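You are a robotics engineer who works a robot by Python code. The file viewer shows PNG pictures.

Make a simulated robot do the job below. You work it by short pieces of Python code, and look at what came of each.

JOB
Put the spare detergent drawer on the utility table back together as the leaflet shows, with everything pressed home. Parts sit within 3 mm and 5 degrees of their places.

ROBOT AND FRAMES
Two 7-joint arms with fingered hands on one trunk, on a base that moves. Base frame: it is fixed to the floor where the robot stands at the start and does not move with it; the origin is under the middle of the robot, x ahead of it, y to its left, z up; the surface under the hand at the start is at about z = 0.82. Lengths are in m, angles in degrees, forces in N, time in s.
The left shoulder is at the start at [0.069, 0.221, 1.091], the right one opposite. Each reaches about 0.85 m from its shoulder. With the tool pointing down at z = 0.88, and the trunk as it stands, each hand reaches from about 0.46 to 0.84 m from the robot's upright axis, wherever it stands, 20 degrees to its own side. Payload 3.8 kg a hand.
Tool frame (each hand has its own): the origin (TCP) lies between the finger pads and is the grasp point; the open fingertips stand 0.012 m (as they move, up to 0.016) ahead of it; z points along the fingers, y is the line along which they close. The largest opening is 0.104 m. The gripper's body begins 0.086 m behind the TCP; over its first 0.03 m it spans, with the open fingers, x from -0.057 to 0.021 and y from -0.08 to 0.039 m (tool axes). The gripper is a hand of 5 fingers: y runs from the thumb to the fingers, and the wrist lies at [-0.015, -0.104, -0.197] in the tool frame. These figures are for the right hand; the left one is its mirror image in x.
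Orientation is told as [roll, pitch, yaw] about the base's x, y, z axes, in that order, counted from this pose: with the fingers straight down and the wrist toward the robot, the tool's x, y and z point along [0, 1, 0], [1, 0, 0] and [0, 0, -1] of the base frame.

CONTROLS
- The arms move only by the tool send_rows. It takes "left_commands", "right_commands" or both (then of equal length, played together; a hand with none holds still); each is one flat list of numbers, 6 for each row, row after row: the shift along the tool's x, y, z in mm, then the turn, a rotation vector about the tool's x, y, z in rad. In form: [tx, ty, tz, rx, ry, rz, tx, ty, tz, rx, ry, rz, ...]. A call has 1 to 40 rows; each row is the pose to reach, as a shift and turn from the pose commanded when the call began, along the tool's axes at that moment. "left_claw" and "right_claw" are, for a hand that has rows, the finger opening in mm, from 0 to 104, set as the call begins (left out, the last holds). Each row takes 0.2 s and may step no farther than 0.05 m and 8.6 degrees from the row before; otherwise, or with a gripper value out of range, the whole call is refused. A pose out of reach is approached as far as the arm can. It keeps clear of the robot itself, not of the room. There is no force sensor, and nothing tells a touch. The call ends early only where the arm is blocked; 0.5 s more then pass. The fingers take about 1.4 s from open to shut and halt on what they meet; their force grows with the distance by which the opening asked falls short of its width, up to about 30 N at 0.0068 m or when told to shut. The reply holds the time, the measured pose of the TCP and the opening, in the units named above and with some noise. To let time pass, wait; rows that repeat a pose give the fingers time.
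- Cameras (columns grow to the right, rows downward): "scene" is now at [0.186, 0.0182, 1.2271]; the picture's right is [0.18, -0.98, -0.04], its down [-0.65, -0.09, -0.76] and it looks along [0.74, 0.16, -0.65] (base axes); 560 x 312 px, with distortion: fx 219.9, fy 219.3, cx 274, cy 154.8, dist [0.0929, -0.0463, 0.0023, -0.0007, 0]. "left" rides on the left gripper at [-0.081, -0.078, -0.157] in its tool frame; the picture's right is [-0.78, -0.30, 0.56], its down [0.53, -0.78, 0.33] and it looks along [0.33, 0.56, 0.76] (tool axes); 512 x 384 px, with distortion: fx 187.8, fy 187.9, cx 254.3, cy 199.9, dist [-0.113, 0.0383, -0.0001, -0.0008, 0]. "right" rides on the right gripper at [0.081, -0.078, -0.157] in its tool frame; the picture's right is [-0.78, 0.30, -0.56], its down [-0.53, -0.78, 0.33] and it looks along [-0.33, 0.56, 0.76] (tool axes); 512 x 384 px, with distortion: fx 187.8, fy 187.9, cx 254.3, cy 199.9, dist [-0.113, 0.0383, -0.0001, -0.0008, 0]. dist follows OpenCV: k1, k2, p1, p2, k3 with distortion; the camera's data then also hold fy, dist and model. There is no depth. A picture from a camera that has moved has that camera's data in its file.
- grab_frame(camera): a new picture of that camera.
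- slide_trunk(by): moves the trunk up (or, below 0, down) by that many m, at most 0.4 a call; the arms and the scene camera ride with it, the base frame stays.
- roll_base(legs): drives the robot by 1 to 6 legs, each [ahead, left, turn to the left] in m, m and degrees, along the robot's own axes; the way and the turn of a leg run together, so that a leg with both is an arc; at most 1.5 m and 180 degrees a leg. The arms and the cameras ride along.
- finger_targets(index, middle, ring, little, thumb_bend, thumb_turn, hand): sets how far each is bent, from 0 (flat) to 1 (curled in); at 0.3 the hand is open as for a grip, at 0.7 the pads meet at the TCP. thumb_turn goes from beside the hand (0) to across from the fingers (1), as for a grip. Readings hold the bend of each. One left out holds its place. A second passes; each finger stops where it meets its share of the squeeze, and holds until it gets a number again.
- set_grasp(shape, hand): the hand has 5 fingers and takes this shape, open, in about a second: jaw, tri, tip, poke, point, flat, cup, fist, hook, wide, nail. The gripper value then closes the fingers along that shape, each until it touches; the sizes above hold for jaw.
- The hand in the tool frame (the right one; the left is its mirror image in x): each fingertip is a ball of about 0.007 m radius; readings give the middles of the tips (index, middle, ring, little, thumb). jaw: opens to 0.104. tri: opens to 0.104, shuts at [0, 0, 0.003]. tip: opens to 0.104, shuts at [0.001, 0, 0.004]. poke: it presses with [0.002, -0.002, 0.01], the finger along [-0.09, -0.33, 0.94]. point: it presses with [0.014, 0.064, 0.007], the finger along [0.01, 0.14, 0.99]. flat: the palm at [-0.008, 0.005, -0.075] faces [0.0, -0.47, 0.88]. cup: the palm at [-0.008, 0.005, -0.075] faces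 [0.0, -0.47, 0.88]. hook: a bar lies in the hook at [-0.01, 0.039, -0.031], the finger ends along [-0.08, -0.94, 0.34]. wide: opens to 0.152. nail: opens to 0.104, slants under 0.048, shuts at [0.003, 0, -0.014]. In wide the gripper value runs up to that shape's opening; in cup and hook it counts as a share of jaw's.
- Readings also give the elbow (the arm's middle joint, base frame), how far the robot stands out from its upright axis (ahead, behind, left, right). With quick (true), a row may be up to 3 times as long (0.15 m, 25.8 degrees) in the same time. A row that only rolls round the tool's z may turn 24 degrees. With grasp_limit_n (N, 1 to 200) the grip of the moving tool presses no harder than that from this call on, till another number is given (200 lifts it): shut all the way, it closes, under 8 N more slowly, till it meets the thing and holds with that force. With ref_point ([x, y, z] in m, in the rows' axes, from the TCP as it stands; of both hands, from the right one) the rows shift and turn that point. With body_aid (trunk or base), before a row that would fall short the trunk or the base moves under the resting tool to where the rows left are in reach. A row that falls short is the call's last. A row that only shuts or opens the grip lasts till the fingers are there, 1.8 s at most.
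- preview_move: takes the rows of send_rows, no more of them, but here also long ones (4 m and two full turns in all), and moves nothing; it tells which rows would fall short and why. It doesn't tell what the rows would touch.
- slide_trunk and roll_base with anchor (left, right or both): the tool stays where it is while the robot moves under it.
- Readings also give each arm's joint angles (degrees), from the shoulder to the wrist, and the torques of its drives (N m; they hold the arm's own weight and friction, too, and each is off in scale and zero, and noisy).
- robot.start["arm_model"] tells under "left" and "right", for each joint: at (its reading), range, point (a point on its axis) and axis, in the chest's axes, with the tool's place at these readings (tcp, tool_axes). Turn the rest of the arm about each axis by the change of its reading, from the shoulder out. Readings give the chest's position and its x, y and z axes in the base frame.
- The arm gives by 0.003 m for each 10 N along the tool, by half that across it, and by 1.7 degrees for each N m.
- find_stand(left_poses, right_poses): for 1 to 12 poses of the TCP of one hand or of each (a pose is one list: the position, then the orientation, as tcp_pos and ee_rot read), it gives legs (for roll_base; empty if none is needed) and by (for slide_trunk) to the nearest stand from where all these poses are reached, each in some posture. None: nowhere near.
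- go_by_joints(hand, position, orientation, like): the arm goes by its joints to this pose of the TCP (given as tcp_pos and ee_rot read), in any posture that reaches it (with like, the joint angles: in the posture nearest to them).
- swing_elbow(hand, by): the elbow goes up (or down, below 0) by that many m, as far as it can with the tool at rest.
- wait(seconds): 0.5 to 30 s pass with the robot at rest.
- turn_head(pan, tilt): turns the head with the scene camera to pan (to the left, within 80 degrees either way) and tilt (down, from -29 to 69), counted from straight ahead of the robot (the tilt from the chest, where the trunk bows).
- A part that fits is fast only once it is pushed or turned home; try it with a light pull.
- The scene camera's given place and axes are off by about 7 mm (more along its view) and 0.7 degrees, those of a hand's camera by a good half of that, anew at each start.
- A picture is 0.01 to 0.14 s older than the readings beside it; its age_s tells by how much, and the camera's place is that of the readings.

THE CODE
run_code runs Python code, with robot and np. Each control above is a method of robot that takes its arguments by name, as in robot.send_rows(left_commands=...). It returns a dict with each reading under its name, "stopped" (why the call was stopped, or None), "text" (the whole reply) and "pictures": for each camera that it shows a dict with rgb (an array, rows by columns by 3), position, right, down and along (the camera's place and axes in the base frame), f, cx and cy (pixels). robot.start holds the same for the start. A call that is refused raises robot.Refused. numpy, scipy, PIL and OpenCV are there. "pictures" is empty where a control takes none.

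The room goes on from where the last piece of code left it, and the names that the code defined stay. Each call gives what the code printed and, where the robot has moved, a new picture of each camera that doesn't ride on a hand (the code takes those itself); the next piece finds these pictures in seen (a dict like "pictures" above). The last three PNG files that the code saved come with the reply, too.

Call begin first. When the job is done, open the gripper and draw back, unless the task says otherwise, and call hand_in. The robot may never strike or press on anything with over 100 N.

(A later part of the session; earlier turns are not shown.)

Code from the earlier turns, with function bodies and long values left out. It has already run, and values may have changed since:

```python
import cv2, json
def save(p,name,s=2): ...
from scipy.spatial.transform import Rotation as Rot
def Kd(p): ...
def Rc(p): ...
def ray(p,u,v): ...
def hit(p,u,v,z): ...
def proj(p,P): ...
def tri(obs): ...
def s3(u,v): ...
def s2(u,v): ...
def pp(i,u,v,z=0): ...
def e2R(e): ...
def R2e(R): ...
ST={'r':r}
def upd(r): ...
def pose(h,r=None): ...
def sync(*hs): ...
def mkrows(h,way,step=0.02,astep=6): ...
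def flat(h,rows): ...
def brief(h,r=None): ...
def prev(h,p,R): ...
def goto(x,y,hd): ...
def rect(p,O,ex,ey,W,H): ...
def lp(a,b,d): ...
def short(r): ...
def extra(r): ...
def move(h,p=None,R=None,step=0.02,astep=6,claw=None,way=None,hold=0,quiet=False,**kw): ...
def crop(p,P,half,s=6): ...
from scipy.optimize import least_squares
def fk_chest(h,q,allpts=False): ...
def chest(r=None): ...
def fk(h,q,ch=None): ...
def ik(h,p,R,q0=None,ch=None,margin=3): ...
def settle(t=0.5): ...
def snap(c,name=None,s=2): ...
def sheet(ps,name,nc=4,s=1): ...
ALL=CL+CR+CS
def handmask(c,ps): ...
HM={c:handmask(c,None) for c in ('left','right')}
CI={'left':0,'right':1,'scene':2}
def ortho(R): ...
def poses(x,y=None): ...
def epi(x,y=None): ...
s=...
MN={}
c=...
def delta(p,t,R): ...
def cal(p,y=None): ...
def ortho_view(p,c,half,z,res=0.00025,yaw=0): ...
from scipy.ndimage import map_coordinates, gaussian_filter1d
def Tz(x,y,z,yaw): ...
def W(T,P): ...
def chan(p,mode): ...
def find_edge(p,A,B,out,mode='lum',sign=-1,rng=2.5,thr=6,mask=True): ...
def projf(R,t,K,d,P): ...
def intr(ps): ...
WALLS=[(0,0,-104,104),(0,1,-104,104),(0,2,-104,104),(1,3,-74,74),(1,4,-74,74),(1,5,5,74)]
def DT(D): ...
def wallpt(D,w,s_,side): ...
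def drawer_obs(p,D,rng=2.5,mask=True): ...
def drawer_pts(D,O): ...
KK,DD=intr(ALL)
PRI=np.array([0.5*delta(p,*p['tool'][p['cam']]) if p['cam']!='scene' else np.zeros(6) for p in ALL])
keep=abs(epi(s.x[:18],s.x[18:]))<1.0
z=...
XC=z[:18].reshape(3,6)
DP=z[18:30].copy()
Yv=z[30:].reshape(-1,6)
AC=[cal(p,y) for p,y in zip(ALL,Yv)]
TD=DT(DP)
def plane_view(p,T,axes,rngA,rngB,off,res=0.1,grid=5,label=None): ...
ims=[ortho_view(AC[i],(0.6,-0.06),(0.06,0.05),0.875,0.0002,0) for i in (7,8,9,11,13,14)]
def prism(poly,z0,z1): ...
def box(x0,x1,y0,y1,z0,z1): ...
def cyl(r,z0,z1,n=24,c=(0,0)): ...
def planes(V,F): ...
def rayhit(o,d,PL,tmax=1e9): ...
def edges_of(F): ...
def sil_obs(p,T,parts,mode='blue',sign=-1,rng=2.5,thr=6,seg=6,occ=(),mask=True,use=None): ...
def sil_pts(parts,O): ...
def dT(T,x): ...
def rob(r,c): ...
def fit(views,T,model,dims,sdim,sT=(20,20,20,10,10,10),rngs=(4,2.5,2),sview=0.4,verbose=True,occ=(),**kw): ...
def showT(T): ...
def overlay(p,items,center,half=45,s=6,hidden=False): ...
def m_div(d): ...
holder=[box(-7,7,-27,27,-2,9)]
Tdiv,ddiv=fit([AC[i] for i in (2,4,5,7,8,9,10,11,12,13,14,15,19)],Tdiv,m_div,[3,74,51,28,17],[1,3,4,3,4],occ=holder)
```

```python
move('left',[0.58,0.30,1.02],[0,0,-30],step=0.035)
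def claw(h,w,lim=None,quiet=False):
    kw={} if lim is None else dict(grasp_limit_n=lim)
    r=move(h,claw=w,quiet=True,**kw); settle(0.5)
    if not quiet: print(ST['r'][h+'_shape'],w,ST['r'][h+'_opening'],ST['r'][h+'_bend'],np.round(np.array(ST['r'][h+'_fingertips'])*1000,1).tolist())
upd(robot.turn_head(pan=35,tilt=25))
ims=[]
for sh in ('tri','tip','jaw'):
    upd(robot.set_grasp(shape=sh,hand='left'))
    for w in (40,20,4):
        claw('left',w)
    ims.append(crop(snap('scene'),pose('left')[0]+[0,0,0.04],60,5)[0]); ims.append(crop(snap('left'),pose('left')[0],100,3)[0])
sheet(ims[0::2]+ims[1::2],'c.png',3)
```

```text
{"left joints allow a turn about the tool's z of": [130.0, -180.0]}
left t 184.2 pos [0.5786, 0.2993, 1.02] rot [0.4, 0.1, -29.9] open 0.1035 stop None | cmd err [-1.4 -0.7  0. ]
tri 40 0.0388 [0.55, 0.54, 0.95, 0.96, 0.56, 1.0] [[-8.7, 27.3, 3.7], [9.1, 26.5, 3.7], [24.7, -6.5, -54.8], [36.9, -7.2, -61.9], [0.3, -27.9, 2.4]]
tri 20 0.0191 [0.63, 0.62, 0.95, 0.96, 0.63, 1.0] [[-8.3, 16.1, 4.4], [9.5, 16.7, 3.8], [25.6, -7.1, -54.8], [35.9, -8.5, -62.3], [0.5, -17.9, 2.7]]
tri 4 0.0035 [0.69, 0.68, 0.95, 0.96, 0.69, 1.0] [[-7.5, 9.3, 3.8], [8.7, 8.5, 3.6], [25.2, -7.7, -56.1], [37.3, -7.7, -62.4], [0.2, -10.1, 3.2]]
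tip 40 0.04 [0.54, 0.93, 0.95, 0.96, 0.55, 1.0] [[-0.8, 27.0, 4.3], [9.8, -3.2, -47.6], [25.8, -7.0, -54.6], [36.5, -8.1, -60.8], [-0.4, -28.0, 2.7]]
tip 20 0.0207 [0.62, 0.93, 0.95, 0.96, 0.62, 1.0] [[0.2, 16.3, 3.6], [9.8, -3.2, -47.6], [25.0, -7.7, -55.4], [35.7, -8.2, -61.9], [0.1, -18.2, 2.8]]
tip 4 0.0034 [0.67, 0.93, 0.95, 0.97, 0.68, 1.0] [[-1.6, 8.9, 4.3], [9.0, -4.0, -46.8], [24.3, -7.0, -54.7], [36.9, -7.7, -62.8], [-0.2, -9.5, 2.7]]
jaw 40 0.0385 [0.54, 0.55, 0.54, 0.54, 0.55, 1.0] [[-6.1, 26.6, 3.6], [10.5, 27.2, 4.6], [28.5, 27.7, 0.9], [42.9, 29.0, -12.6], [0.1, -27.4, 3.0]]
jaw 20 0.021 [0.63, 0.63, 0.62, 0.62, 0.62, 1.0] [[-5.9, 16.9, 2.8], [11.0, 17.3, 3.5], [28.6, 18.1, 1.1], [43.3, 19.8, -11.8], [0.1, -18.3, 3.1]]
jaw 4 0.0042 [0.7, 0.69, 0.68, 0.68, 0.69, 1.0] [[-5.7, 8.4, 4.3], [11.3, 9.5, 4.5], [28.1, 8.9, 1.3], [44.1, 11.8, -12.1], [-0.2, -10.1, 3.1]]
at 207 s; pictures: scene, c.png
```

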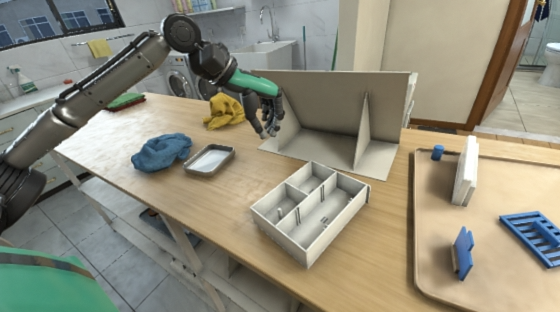

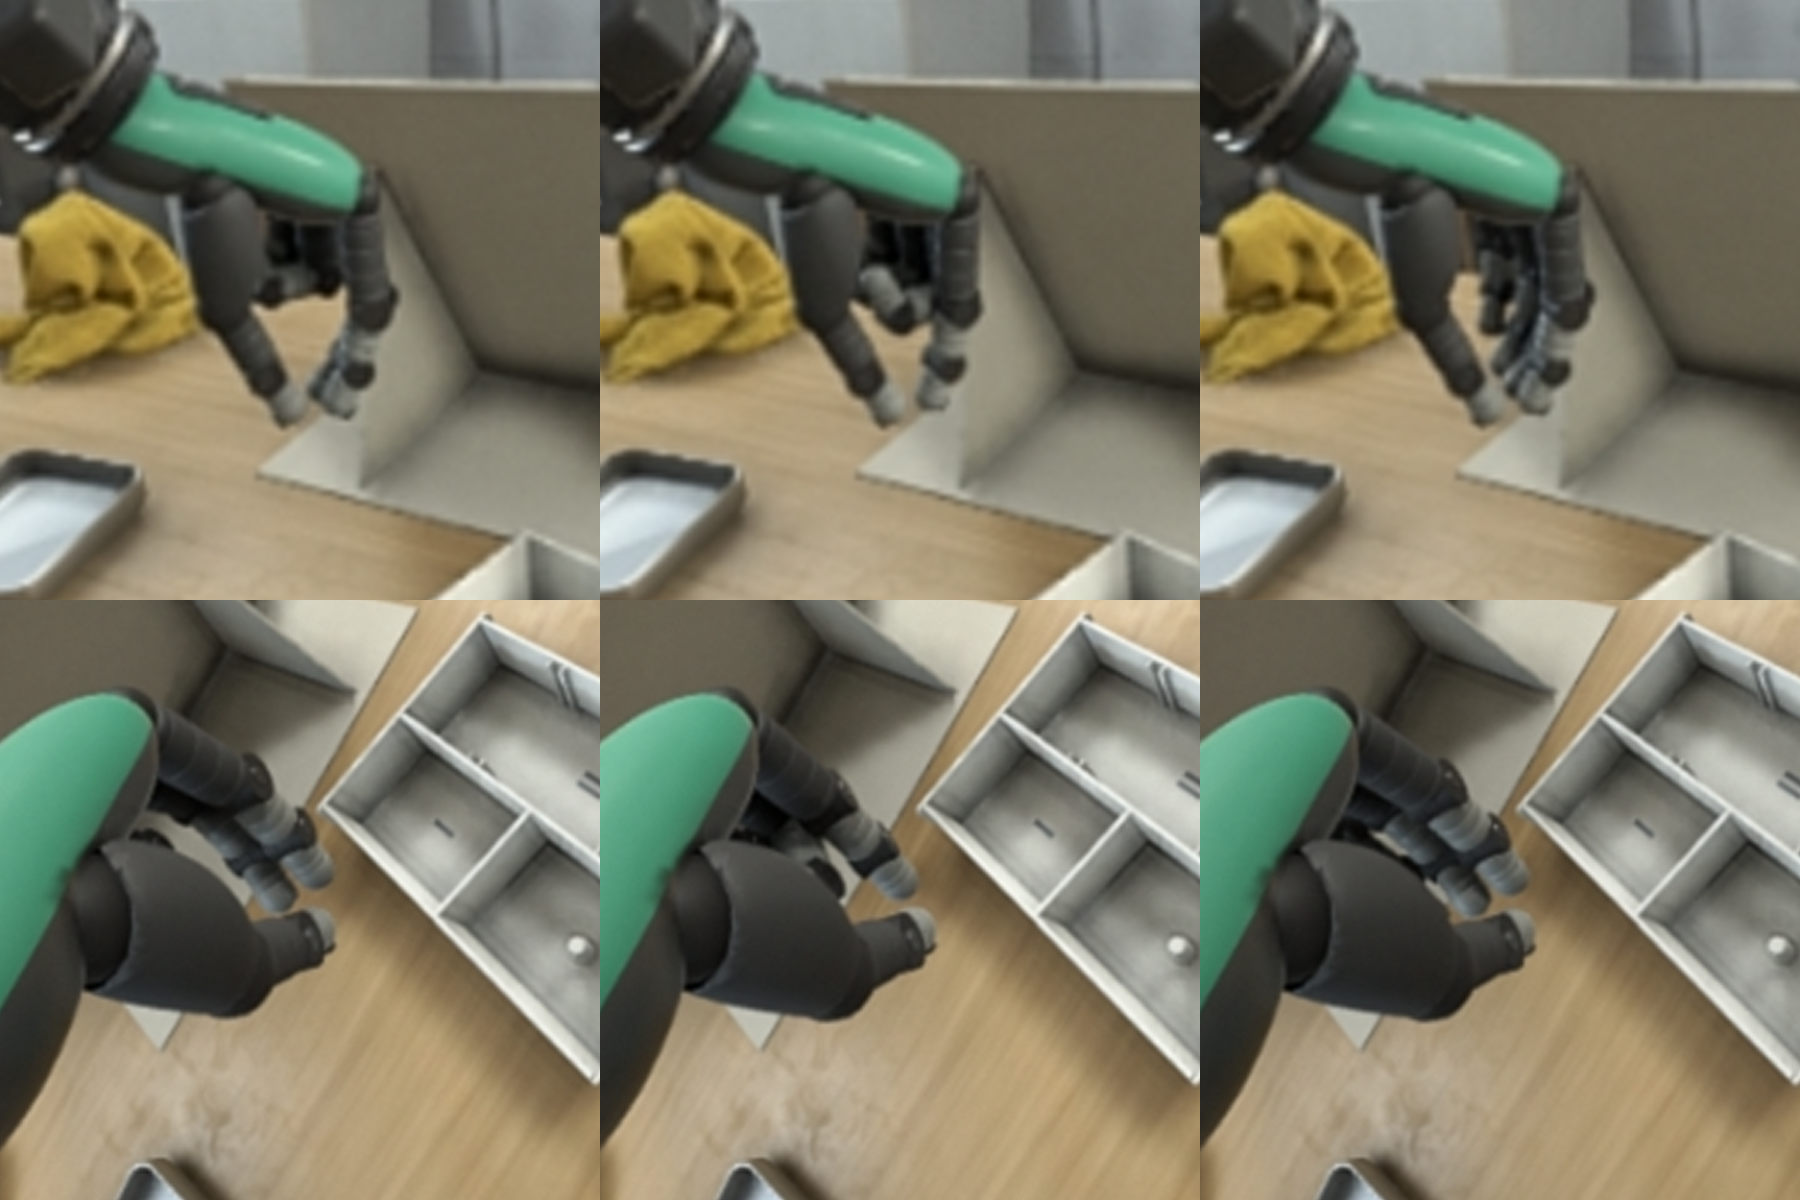

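```python
def chest_at(dx=0,dy=0,dz=0):
    c,C=chest(); return c+[dx,dy,dz],C
slot=W(TD,[-45.2,-39.3,0]); print(slot)
for d in [(0,0,0),(-0.04,0,0),(0,0,0.08),(-0.03,-0.03,0.05)]:
    q=None
    for p_,e_ in [([0.605,-0.058,0.886],[0,0,-81.7]),([0.605,-0.058,0.97],[0,0,-81.7]),([*slot[:2],0.97],[0,0,-11]),([*slot[:2],0.884],[0,0,-11])]:
        q,e=ik('left',np.array(p_),e_,q,chest_at(*d)); print(d,np.round(q),round(e,1))
print(ST['r']['trunk travel left (down, up)'])
```

```text
[0.5294 0.1817 0.8746]
(0, 0, 0) [ 78.  26. -62.  93.  83. -73. -24.] 0.0
(0, 0, 0) [ 86.  24. -58.  91.  88. -80. -20.] 0.0
(0, 0, 0) [ 80.  76. -52. 137.  71. -80.  48.] 0.0
(0, 0, 0) [ 69.  79. -60. 139.  57. -69.  52.] 0.0
(-0.04, 0, 0) [ 80.  21. -62.  81.  85. -74. -30.] 0.0
(-0.04, 0, 0) [ 88.  19. -58.  79.  89. -81. -27.] 0.0
(-0.04, 0, 0) [ 77.  69. -49. 129.  68. -83.  44.] 0.0
(-0.04, 0, 0) [ 67.  72. -56. 131.  56. -71.  47.] 0.0
(0, 0, 0.08) [ 71.  26. -65.  90.  79. -66. -28.] 0.0
(0, 0, 0.08) [ 78.  25. -61.  93.  83. -74. -23.] 0.0
(0, 0, 0.08) [ 68.  79. -57. 139.  58. -70.  51.] 0.0
(0, 0, 0.08) [ 58.  77. -65. 136.  41. -61.  56.] 0.0
(-0.03, -0.03, 0.05) [ 74.  27. -62.  85.  84. -70. -34.] 0.0
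(-0.03, -0.03, 0.05) [ 82.  26. -59.  86.  88. -77. -29.] 0.0
(-0.03, -0.03, 0.05) [ 72.  79. -55. 132.  66. -70.  43.] 0.0
(-0.03, -0.03, 0.05) [ 63.  79. -62. 131.  52. -60.  47.] 0.0
[-0.177, 0.28]
at 207 s; pictures: none, as the robot has not moved
```

```python
def mount(c):
    x=XC[CI[c]]; t,R=MN[c]; return t+R@x[:3]*1e-3,R@Rot.from_rotvec(x[3:]*1e-3).as_matrix()
def mul(A,B): return A[0]+A[1]@B[0],A[1]@B[1]
def inv(A): return -A[1].T@A[0],A[1].T
def camT(p): return np.array(p['position']),Rc(p)
def toolT(p): return mul(camT(p),inv(mount(p['cam'])))
def look(c): return cal(snap(c))
upd(robot.set_grasp(shape='tri',hand='left')); claw('left',30)
upd(robot.turn_head(pan=5,tilt=42))
gd=W(Tdiv,[0,0,61.5]); Rg=e2R([0,0,98.34-180])
move('left',way=[([0.60,0.10,1.0],e2R([0,0,-60])),(gd+[0,0,0.06],Rg)],step=0.03)
move('left',gd+[0,0,0.028],Rg,step=0.01); settle()
p=look('left'); print(toolT(p)[0]-gd,R2e(toolT(p)[1]))
T2,_=fit([p],Tdiv,m_div,ddiv,[.01]*5,sT=(3,3,3,.3,.3,.3),occ=holder,mask=False)
def tips(h): return [cyl(7,z-7,z+7,12,(x,y)) for x,y,z in np.array(ST['r'][h+'_fingertips'])[[0,1,4]]*1000]
ps=look('scene')
sheet([overlay(p,[(Tdiv,m_div(ddiv),(255,0,0)),(toolT(p),tips('left'),(0,255,0))],gd,75,6),overlay(ps,[(Tdiv,m_div(ddiv),(255,0,0))],gd,45,10)],'c.png',2)
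```

```text
tri 30 0.0293 [0.59, 0.59, 0.95, 0.96, 0.59, 1.0] [[-8.1, 22.0, 3.5], [9.4, 22.4, 4.7], [24.9, -7.3, -54.7], [35.8, -8.3, -60.6], [-0.1, -22.8, 2.4]]
{"left joints allow a turn about the tool's z of": [90.0, -200.0]}
left t 214.4 pos [0.605, -0.0573, 0.9462] rot [0.2, 0.1, -81.5] open 0.0293 stop None | cmd err [-0.4  0.5  0. ]
{"left joints allow a turn about the tool's z of": [90.0, -210.0]}
left t 215.7 pos [0.6055, -0.0592, 0.9154] rot [0.2, 0.0, -81.5] open 0.0293 stop None | cmd err [ 0.1 -1.4  1.2]
[0.0001 0.0001 0.0289] [  0.1909   0.04   -81.476 ]
n [22] med 0.09 d [-0.8  -1.24 -1.6  -0.11 -0.08 -0.1 ] sd [0.75 0.56 1.61 0.26 0.24 0.24] dims [ 3.53 73.36 49.26 26.15 17.25]
at 216 s; pictures: scene, c.png
```

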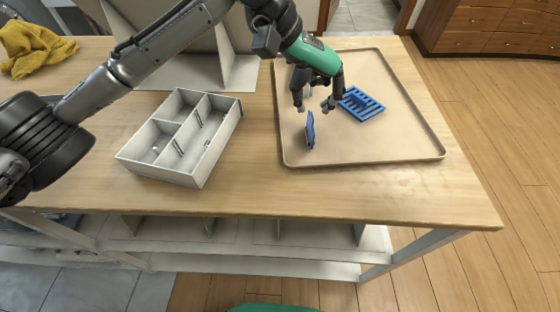

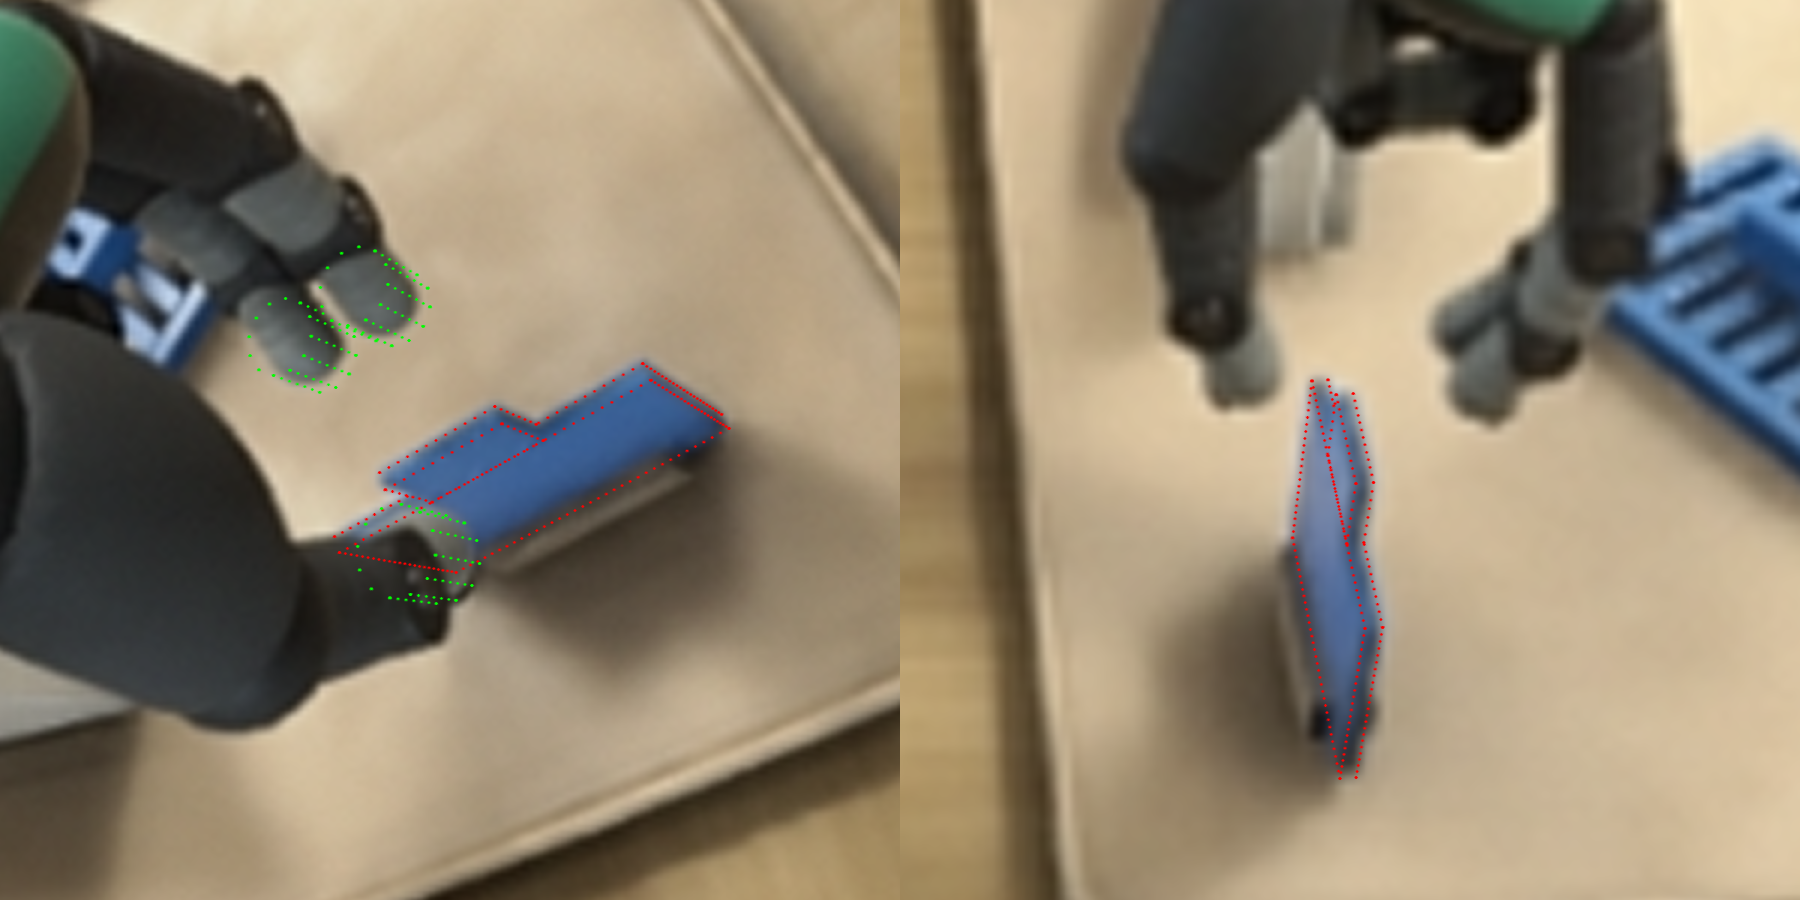

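```python
move('left',gd+[0,0,-0.0015],Rg,step=0.007,claw=16); settle()
claw('left',8); claw('left',0,lim=18)
p=look('left'); ps=look('scene'); brief('left')
T2,_=fit([p,ps],Tdiv,m_div,ddiv,[.01]*5,sT=(3,3,3,3,3,3),occ=holder,mask=False,use=lambda X:X[2]<50)
sheet([overlay(p,[(T2,m_div(ddiv),(255,0,0))],gd,75,6),overlay(ps,[(T2,m_div(ddiv),(255,0,0))],gd,45,10)],'c.png',2)
```

```text
{"left joints allow a turn about the tool's z of": [100.0, -200.0]}
left t 217.6 pos [0.6046, -0.0579, 0.885] rot [0.2, 0.0, -81.4] open 0.0146 stop None | cmd err [-0.8 -0.1  0.3]
tri 8 0.0074 [0.67, 0.67, 0.95, 0.96, 0.67, 1.0] [[-8.7, 12.0, 3.7], [9.1, 11.4, 4.2], [24.9, -7.3, -54.7], [36.1, -8.7, -61.5], [0.7, -12.0, 3.3]]
tri 0 0.0001 [0.7, 0.7, 0.99, 1.0, 0.7, 1.0] [[-8.0, 7.4, 4.4], [6.5, 6.8, 4.8], [24.2, -6.9, -60.4], [36.0, -7.8, -67.4], [0.4, -7.1, 2.9]]
left t 221.1 pos [0.6052, -0.0585, 0.8853] rot [0.2, 0.0, -81.4] open 0.0001 stop None | cmd err [-0.2 -0.7  0.6]
n [17, 15] med 0.09 d [ 0.58 -1.68  0.87 -0.99 -0.77 -0.13] sd [0.43 0.57 1.36 0.55 0.48 0.37] dims [ 3.53 73.36 49.26 26.15 17.25]
at 221 s; pictures: scene, c.png
```

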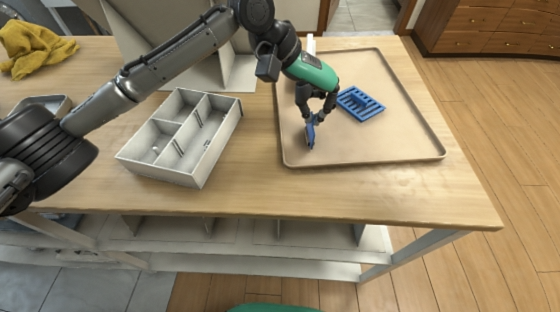

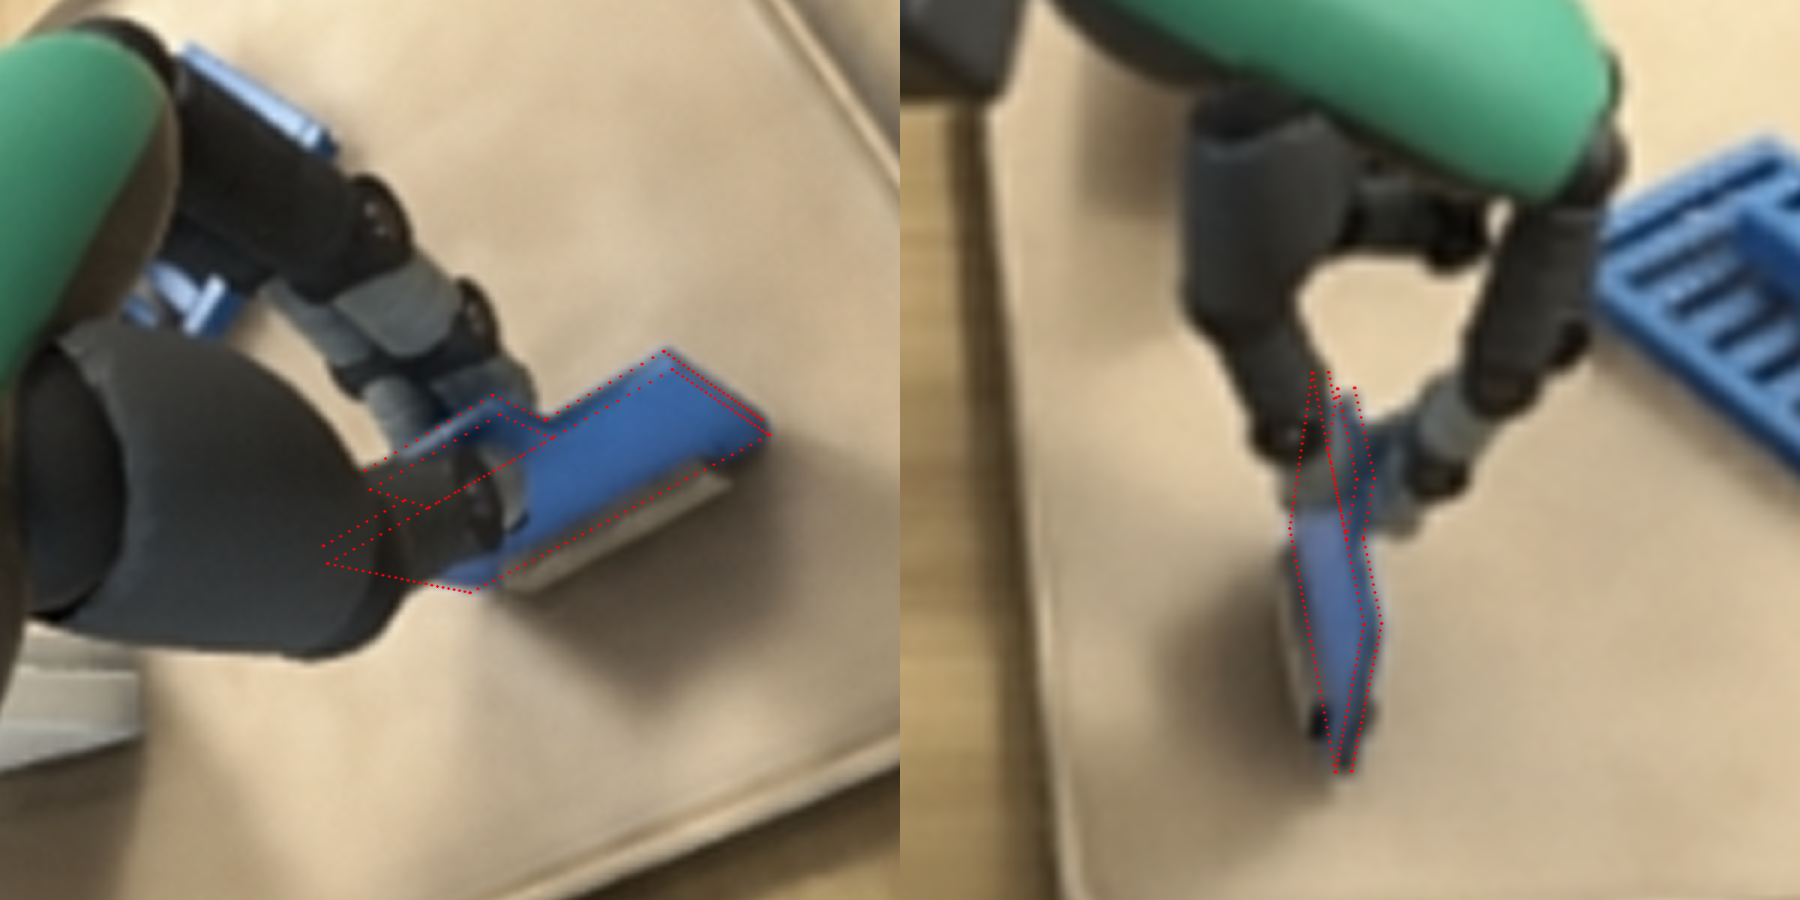

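```python
Hdiv=mul(inv(toolT(p)),T2); print(showT(Hdiv))
move('left',gd+[0,0,0.02],Rg,step=0.004); move('left',gd+[0,0,0.075],Rg,step=0.012); settle()
p=look('left'); ps=look('scene')
T3,_=fit([p,ps],mul(toolT(p),Hdiv),m_div,ddiv,[.01]*5,sT=(5,3,3,3,8,3),mask=False,use=lambda X:X[2]<50,rngs=(5,3,2))
print(showT(T3)); Hdiv=mul(inv(toolT(p)),T3); print(showT(Hdiv))
c=W(T3,[0,0,45])
sheet([overlay(p,[(T3,m_div(ddiv),(255,0,0))],c,75,6),overlay(ps,[(T3,m_div(ddiv),(255,0,0))],c,45,10)],'c.png',2)
```

```text
(array([ 1.4, -1.2, 59.2]), array([179.11,   0.78, -89.66]))
{"left joints allow a turn about the tool's z of": [100.0, -210.0]}
left t 222.7 pos [0.6058, -0.0577, 0.9062] rot [0.2, 0.1, -81.4] open 0.0001 stop None | cmd err [0.4 0.1 0. ]
{"left joints allow a turn about the tool's z of": [80.0, -200.0]}
left t 224.1 pos [0.6053, -0.0572, 0.961] rot [0.2, 0.0, -81.4] open 0.0001 stop None | cmd err [-0.1  0.6 -0.2]
Traceback (most recent call last):
  File "code43", line 5, in <module>
    T3,_=fit([p,ps],mul(toolT(p),Hdiv),m_div,ddiv,[.01]*5,sT=(5,3,3,3,8,3),mask=False,use=lambda X:X[2]<50,rngs=(5,3,2))
         ~~~^^^^^^^^^^^^^^^^^^^^^^^^^^^^^^^^^^^^^^^^^^^^^^^^^^^^^^^^^^^^^^^^^^^^^^^^^^^^^^^^^^^^^^^^^^^^^^^^^^^^^^^^^^^^
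  File "code38", line 62, in fit
    sol=least_squares(res,z,method='lm',x_scale=1.0,diff_step=None); z=sol.x
  File "code38", line 59, in res
    e=np.concatenate(e)
ValueError: need at least one array to concatenate
at 225 s; pictures: scene
```

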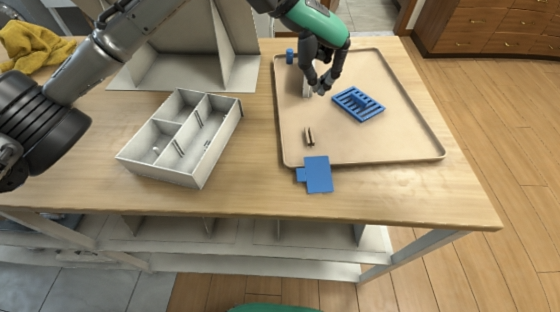

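```python
print(ST['r']['left_fingertips'],ST['r']['left_bend'])
claw('left',40)
V=[p,ps]
move('left',[0.56,0.02,0.96],[0,0,-70],step=0.02); settle(); V.append(look('left'))
move('left',[0.50,0.0,0.93],[0,-10,-85],step=0.02); settle(); V.append(look('left'))
c0=hit(ps,318,175,0.83); print(c0)
sheet([crop(v,c0,60,7)[0] for v in V],'c.png',2)
```

```text
[[-0.0094, 0.0063, 0.0046], [0.009, -0.002, -0.0005], [0.0249, -0.0043, -0.0658], [0.0375, -0.0061, -0.0704], [-0.0022, 0.0013, 0.0]] [0.7, 0.73, 1.0, 1.0, 0.74, 1.0]
tri 40 0.0395 [0.54, 0.55, 0.95, 0.96, 0.55, 1.0] [[-7.9, 26.9, 4.0], [8.2, 27.3, 3.7], [24.9, -6.7, -55.8], [36.3, -8.9, -61.0], [0.2, -27.0, 3.3]]
{"left joints allow a turn about the tool's z of": [160.0, -200.0]}
left t 228.0 pos [0.5586, 0.0198, 0.9599] rot [0.0, -0.1, -69.8] open 0.0395 stop None | cmd err [-1.4 -0.2 -0.1]
{"left joints allow a turn about the tool's z of": [170.0, -210.0]}
left t 229.7 pos [0.5001, -0.0008, 0.9311] rot [-0.1, -10.1, -84.8] open 0.0395 stop None | cmd err [ 0.1 -0.8  1.1]
[ 0.5013 -0.075   0.83  ]
at 230 s; pictures: scene, c.png
```

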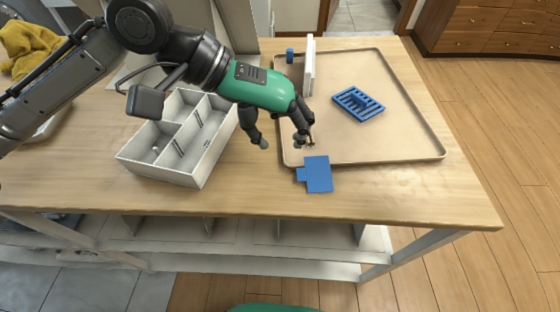

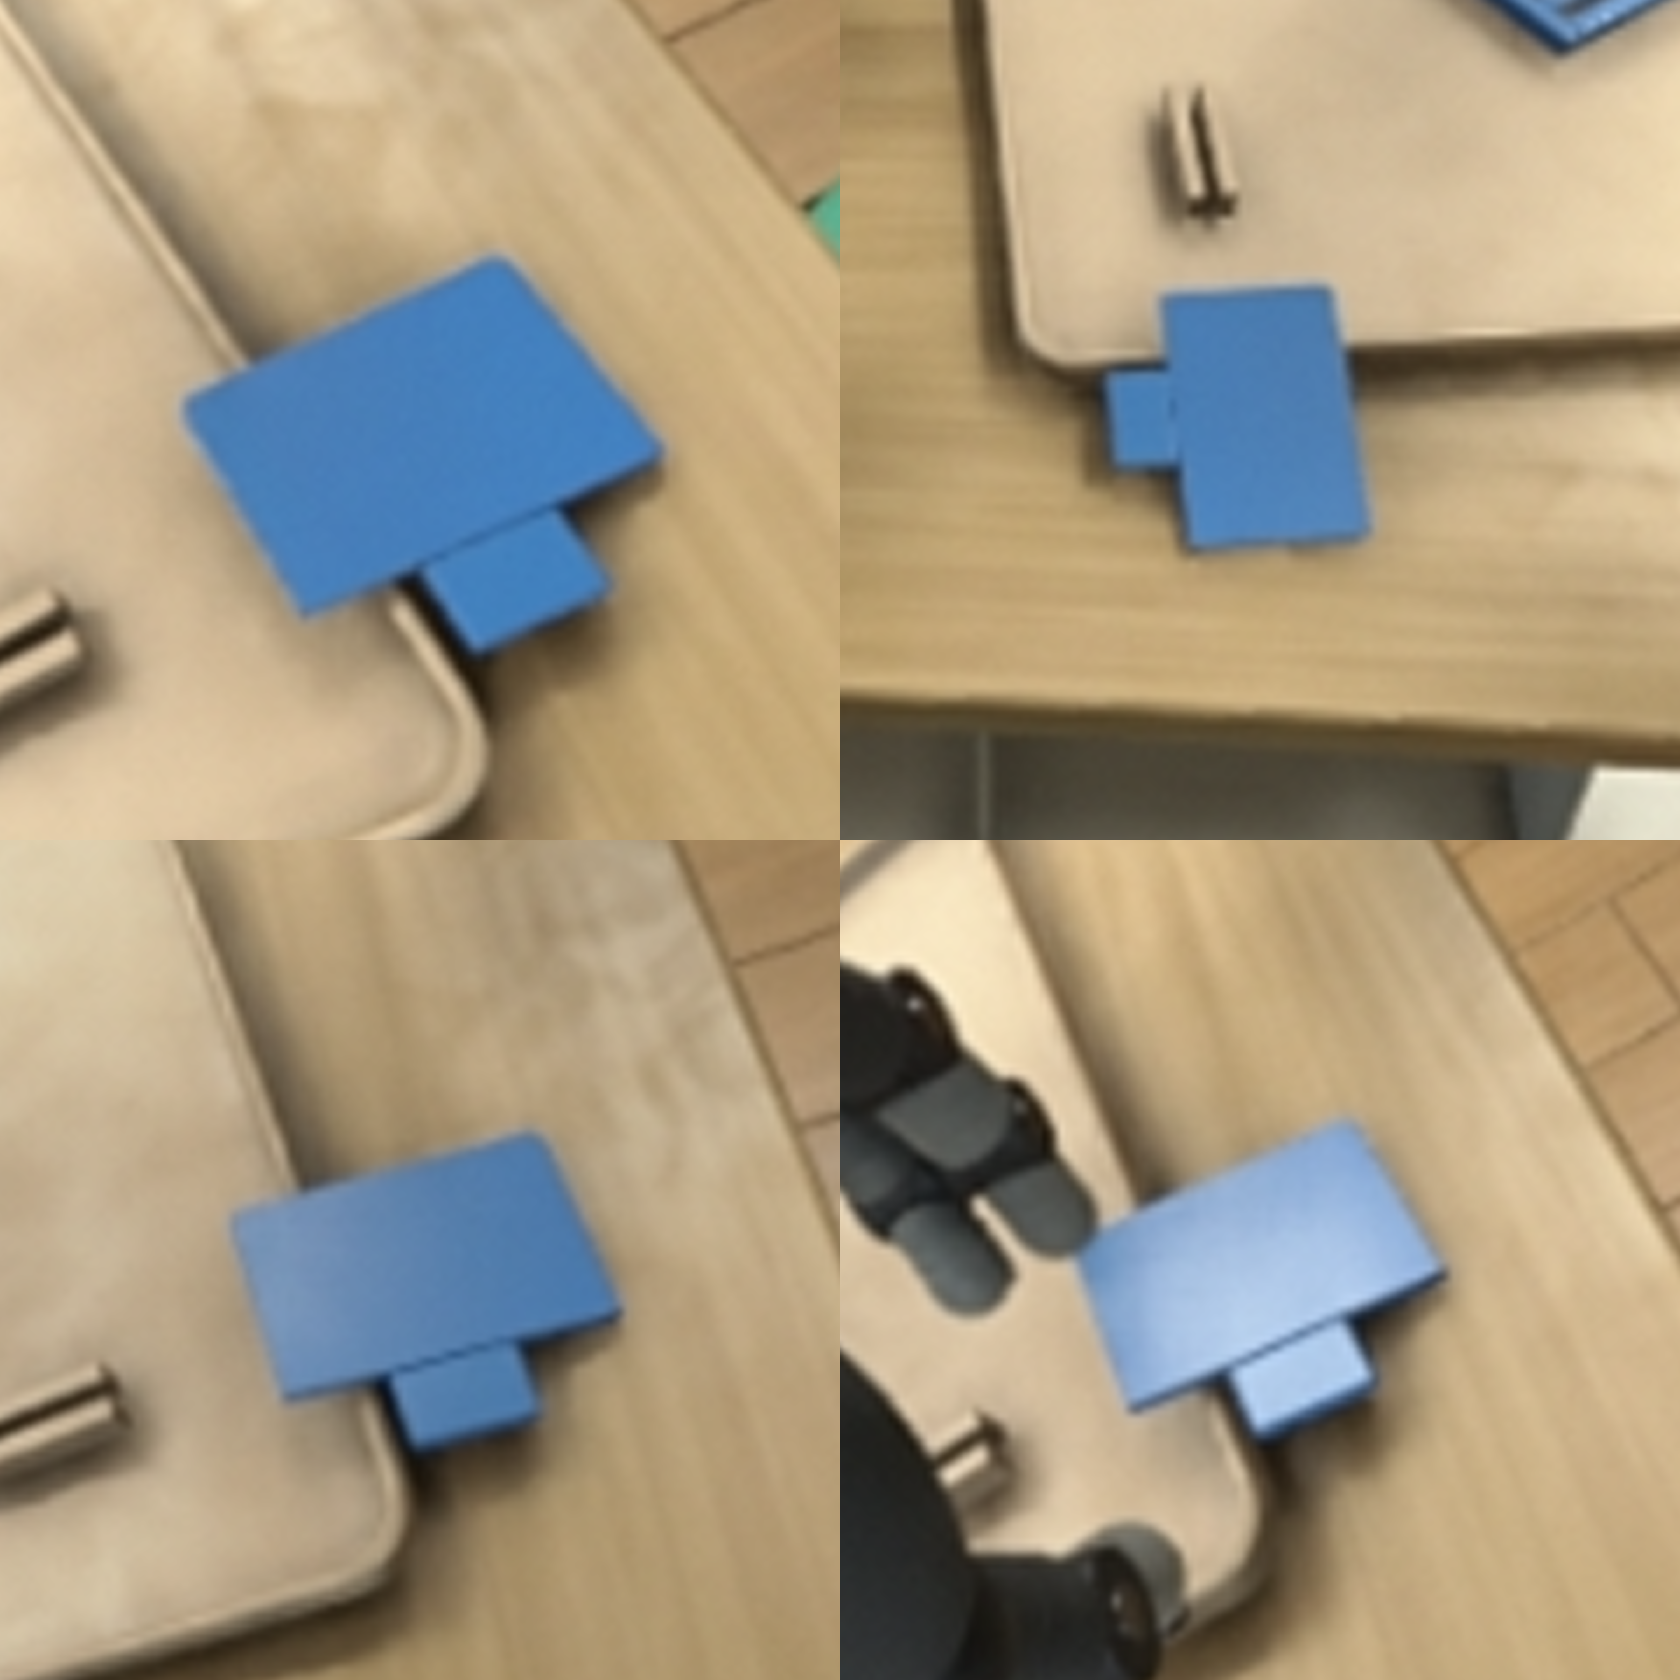

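```python
move('left',[0.53,0.08,0.93],[0,-25,-60],step=0.02); settle(); V.append(look('left'))
move('left',[0.56,0.20,1.0],[0,-10,-40],step=0.03)
move('right',[0.54,-0.15,0.93],[0,-20,70],step=0.03); settle(); V.append(look('right'))
move('right',[0.52,-0.13,0.90],[0,-40,95],step=0.02); settle(); V.append(look('right'))
a=hit(V[1],*( (np.array([1190-840,549])+.5)/7-.5+np.round(proj(V[1],c0)[0]-60)),0.823); b=hit(V[1],*( (np.array([1370-840,540])+.5)/7-.5+np.round(proj(V[1],c0)[0]-60)),0.823)
print(a,b)
ez=(a-b)/np.linalg.norm(a-b); eh=np.cross(ez,[0,0,1]); t_=np.radians(14); ew=eh*np.cos(t_)+np.array([0,0,np.sin(t_)]); en=np.cross(ew,ez); print(ew,en)
Tl=(b+ew*0.0367-en*0.001,np.stack([en,ew,ez],1))
Tl,d_=fit(V,Tl,m_div,ddiv,[.3,.5,1,.5,1],mask=False,rngs=(6,3,2),use=None)
print(Tl); ddiv=d_
sheet([overlay(v,[(Tl,m_div(ddiv),(255,0,0))],W(Tl,[0,0,30]),50,6) for v in V[1:]],'c.png',3)
```

```text
{"left joints allow a turn about the tool's z of": [190.0, -30.0]}
left t 231.5 pos [0.5296, 0.0799, 0.9306] rot [0.0, -24.9, -60.1] open 0.0396 stop None | cmd err [-0.4 -0.1  0.6]
{"left joints allow a turn about the tool's z of": [180.0, -170.0]}
left t 233.5 pos [0.5597, 0.201, 1.0002] rot [-0.2, -9.8, -39.8] open 0.0396 stop None | cmd err [-0.3  1.   0.2]
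{"right joints allow a turn about the tool's z of": [20.0, -170.0]}
right t 236.1 pos [0.5398, -0.1498, 0.929] rot [-0.3, -20.0, 70.2] open 0.1039 stop None | cmd err [-0.2  0.2 -1. ]
{"right joints allow a turn about the tool's z of": [50.0, -130.0]}
right t 238.2 pos [0.5188, -0.1287, 0.899] rot [-0.3, -40.2, 95.3] open 0.1039 stop None | cmd err [-1.2  1.3 -1. ]
[ 0.4638 -0.055   0.823 ] [ 0.4704 -0.1035  0.823 ]
[0.9613 0.1317 0.2419] [-0.2397 -0.0328  0.9703]
n [44, 42, 43, 44, 44, 44, 44] med 0.1 d [ 2.19  1.47 -0.37  0.53  0.01 -2.79] sd [0.28 0.17 0.21 0.1  0.16 0.18] dims [ 3.48 73.95 49.45 27.32 17.92]
(array([ 0.5069, -0.0989,  0.8334]), array([[-0.2862,  0.9472, -0.1445],
       [-0.0396,  0.139 ,  0.9895],
       [ 0.9573,  0.2889, -0.0023]]))
at 239 s; pictures: scene, c.png
```

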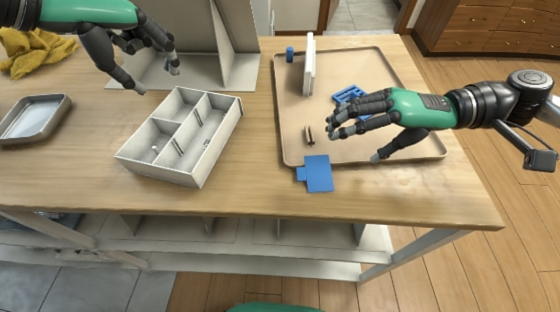

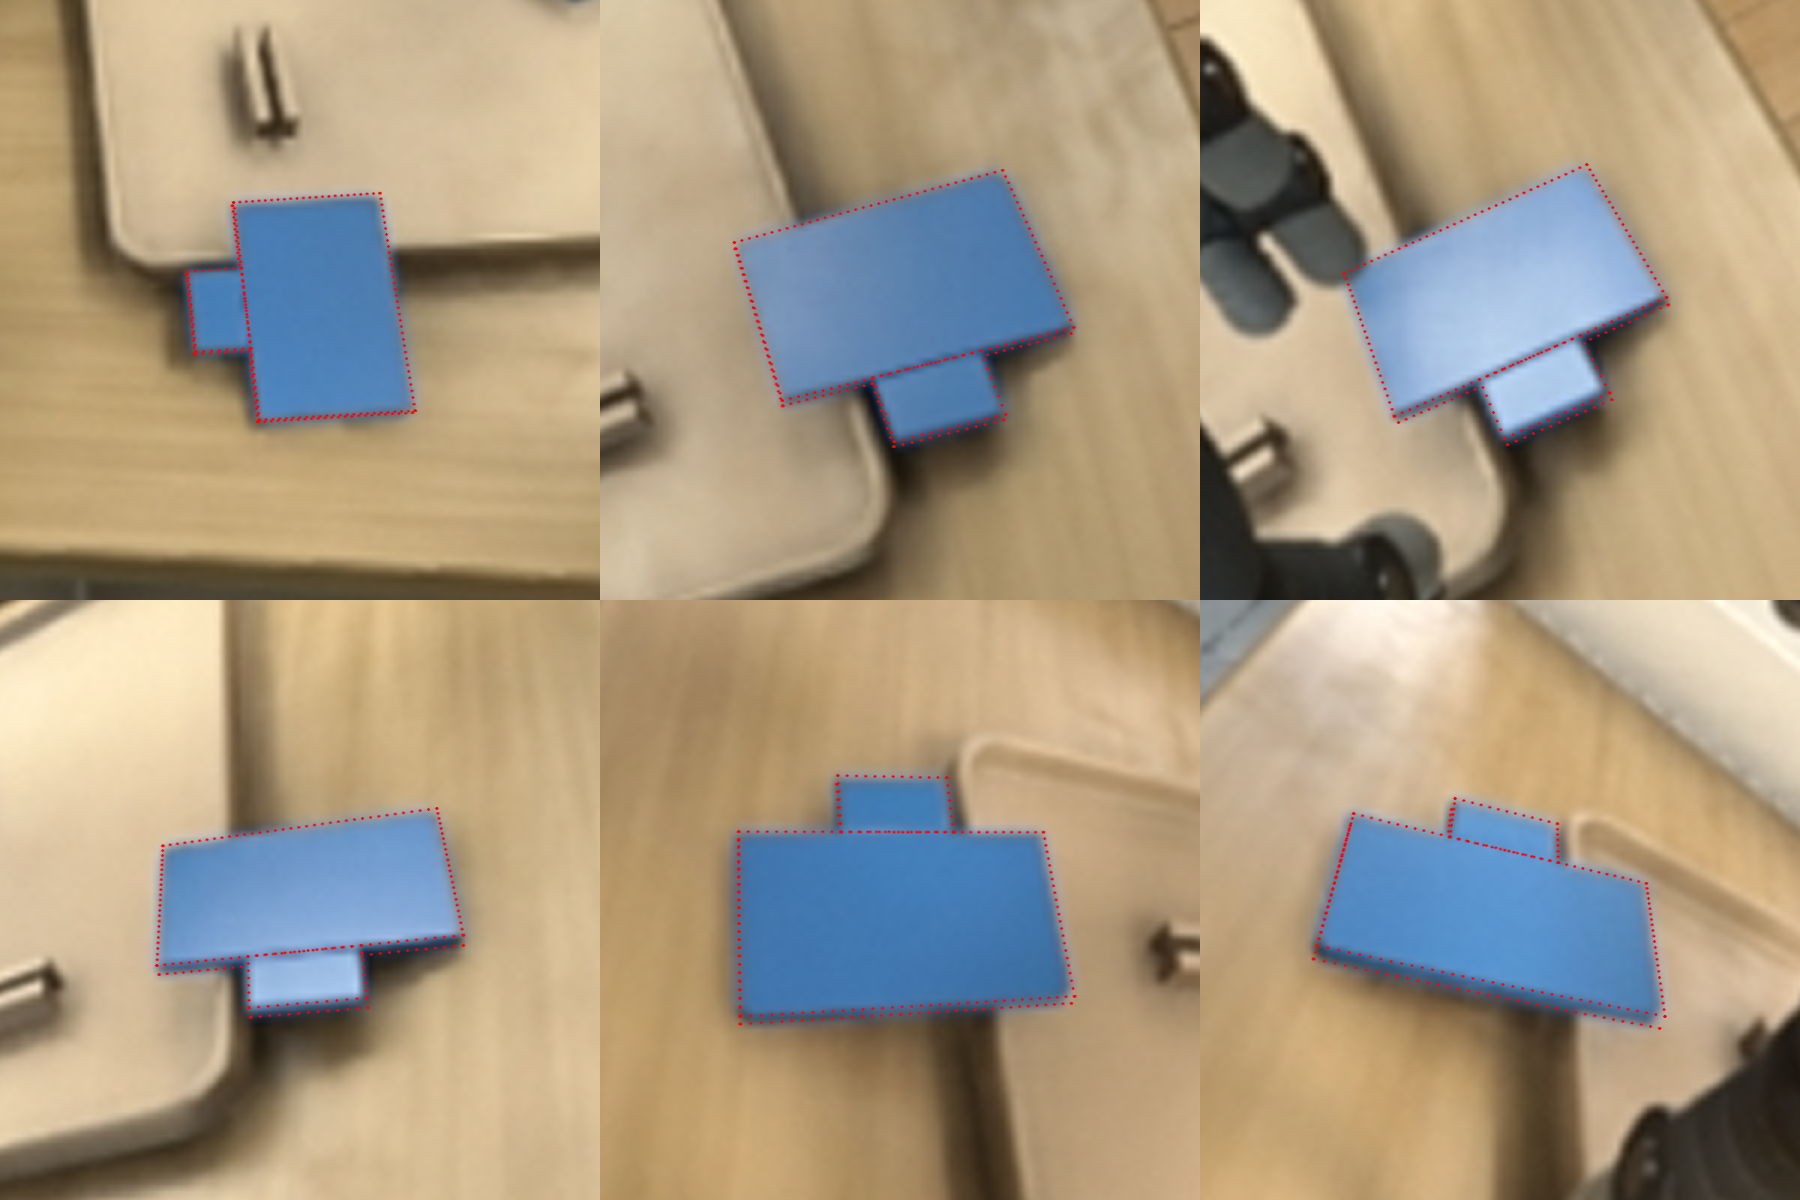

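```python
move('right',[0.56,-0.30,0.98],[0,-25,70],step=0.03)
Th=(Tdiv[0],Rot.from_euler('z',98.34,degrees=True).as_matrix())
sheet([plane_view(v,Th,(1,0),(40,-40),(-25,25),zz,0.125,5,zz) for zz in (8,) for v in V[1:]],'c.png',3)
def Rxy(y,z):
    y=np.array(y,float); z=np.array(z,float); z/=np.linalg.norm(z); y=y-z*(y@z); y/=np.linalg.norm(y); return np.stack([np.cross(y,z),y,z],1)
R1g=Rxy(-Tl[1][:,2],-Tl[1][:,0]); g1=W(Tl,[3.3+0.6,-4,33.6]); print(g1,R2e(R1g))
def Ry(a): return Rot.from_euler('y',a,degrees=True).as_matrix()
R2g=e2R([0,0,8.3])@Ry(-38); print(R2g[:,2],R2e(R2g))
Rins=e2R([0,0,-101])@Ry(52); print(Rins[:,2],R2e(Rins))
for d in [(0,0,0),(-0.03,-0.08,0)]:
    q=None
    for p_,R_ in [(g1,R1g),([0.605,-0.05,0.84],e2R([0,0,-81.7])),([0.605,-0.045,0.84],R2g),([0.605,-0.045,0.95],R2g),([*slot[:2],0.95],Rins),([*slot[:2],0.885],Rins)]:
        q,e=ik('left',np.array(p_),R_,q,chest_at(*d)); print(d,np.round(q),round(e,1),fk('left',q,chest_at(*d))[2][3])
```

```text
{"right joints allow a turn about the tool's z of": [200.0, -130.0]}
right t 240.5 pos [0.5583, -0.3016, 0.981] rot [0.0, -25.2, 70.2] open 0.1039 stop None | cmd err [-1.7 -1.6  1. ]
[ 0.4971 -0.0664  0.8359] [ 16.7943  -0.133  -81.6897]
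[ 0.0889 -0.6092 -0.788 ] [-38.    0.    8.3]
[ 0.7735 -0.1504 -0.6157] [  52.    0. -101.]
(0, 0, 0) [ 64.  34. -66. 127.  50. -70.  -5.] 0.0 [0.368  0.3407 0.9418]
(0, 0, 0) [ 68.  24. -56.  93.  76. -75. -27.] 0.0 [0.3982 0.2976 0.9524]
(0, 0, 0) [ 25.   8. -27. 120.  13. -76.  56.] 0.0 [0.2493 0.2273 0.8131]
(0, 0, 0) [ 39.   3. -25. 124.  16. -94.  59.] 0.0 [0.3168 0.2025 0.8432]
(0, 0, 0) [  81.  102.  -72.  140.  122.  -29. -101.] 0.0 [0.1297 0.4891 1.1119]
(0, 0, 0) [  75.  100.  -80.  138.  121.  -21. -111.] 0.0 [0.1428 0.4906 1.1041]
(-0.03, -0.08, 0) [ 60.  48. -58. 128.  62. -64. -18.] 0.0 [0.2968 0.3195 0.9587]
(-0.03, -0.08, 0) [ 68.  33. -52.  90.  84. -76. -38.] 0.0 [0.3544 0.2562 0.9629]
(-0.03, -0.08, 0) [ 25.  15. -16. 118.  26. -74.  48.] 0.0 [0.2218 0.1871 0.8211]
(-0.03, -0.08, 0) [ 40.  13. -15. 121.  30. -91.  54.] 0.0 [0.2888 0.1786 0.8521]
(-0.03, -0.08, 0) [  84.  104.  -75.  126.  139.  -39. -123.] 0.0 [0.0922 0.4083 1.1107]
(-0.03, -0.08, 0) [  81.  101.  -84.  124.  143.  -33. -135.] 0.0 [0.1033 0.4099 1.1039]
at 240 s; pictures: scene, c.png
```

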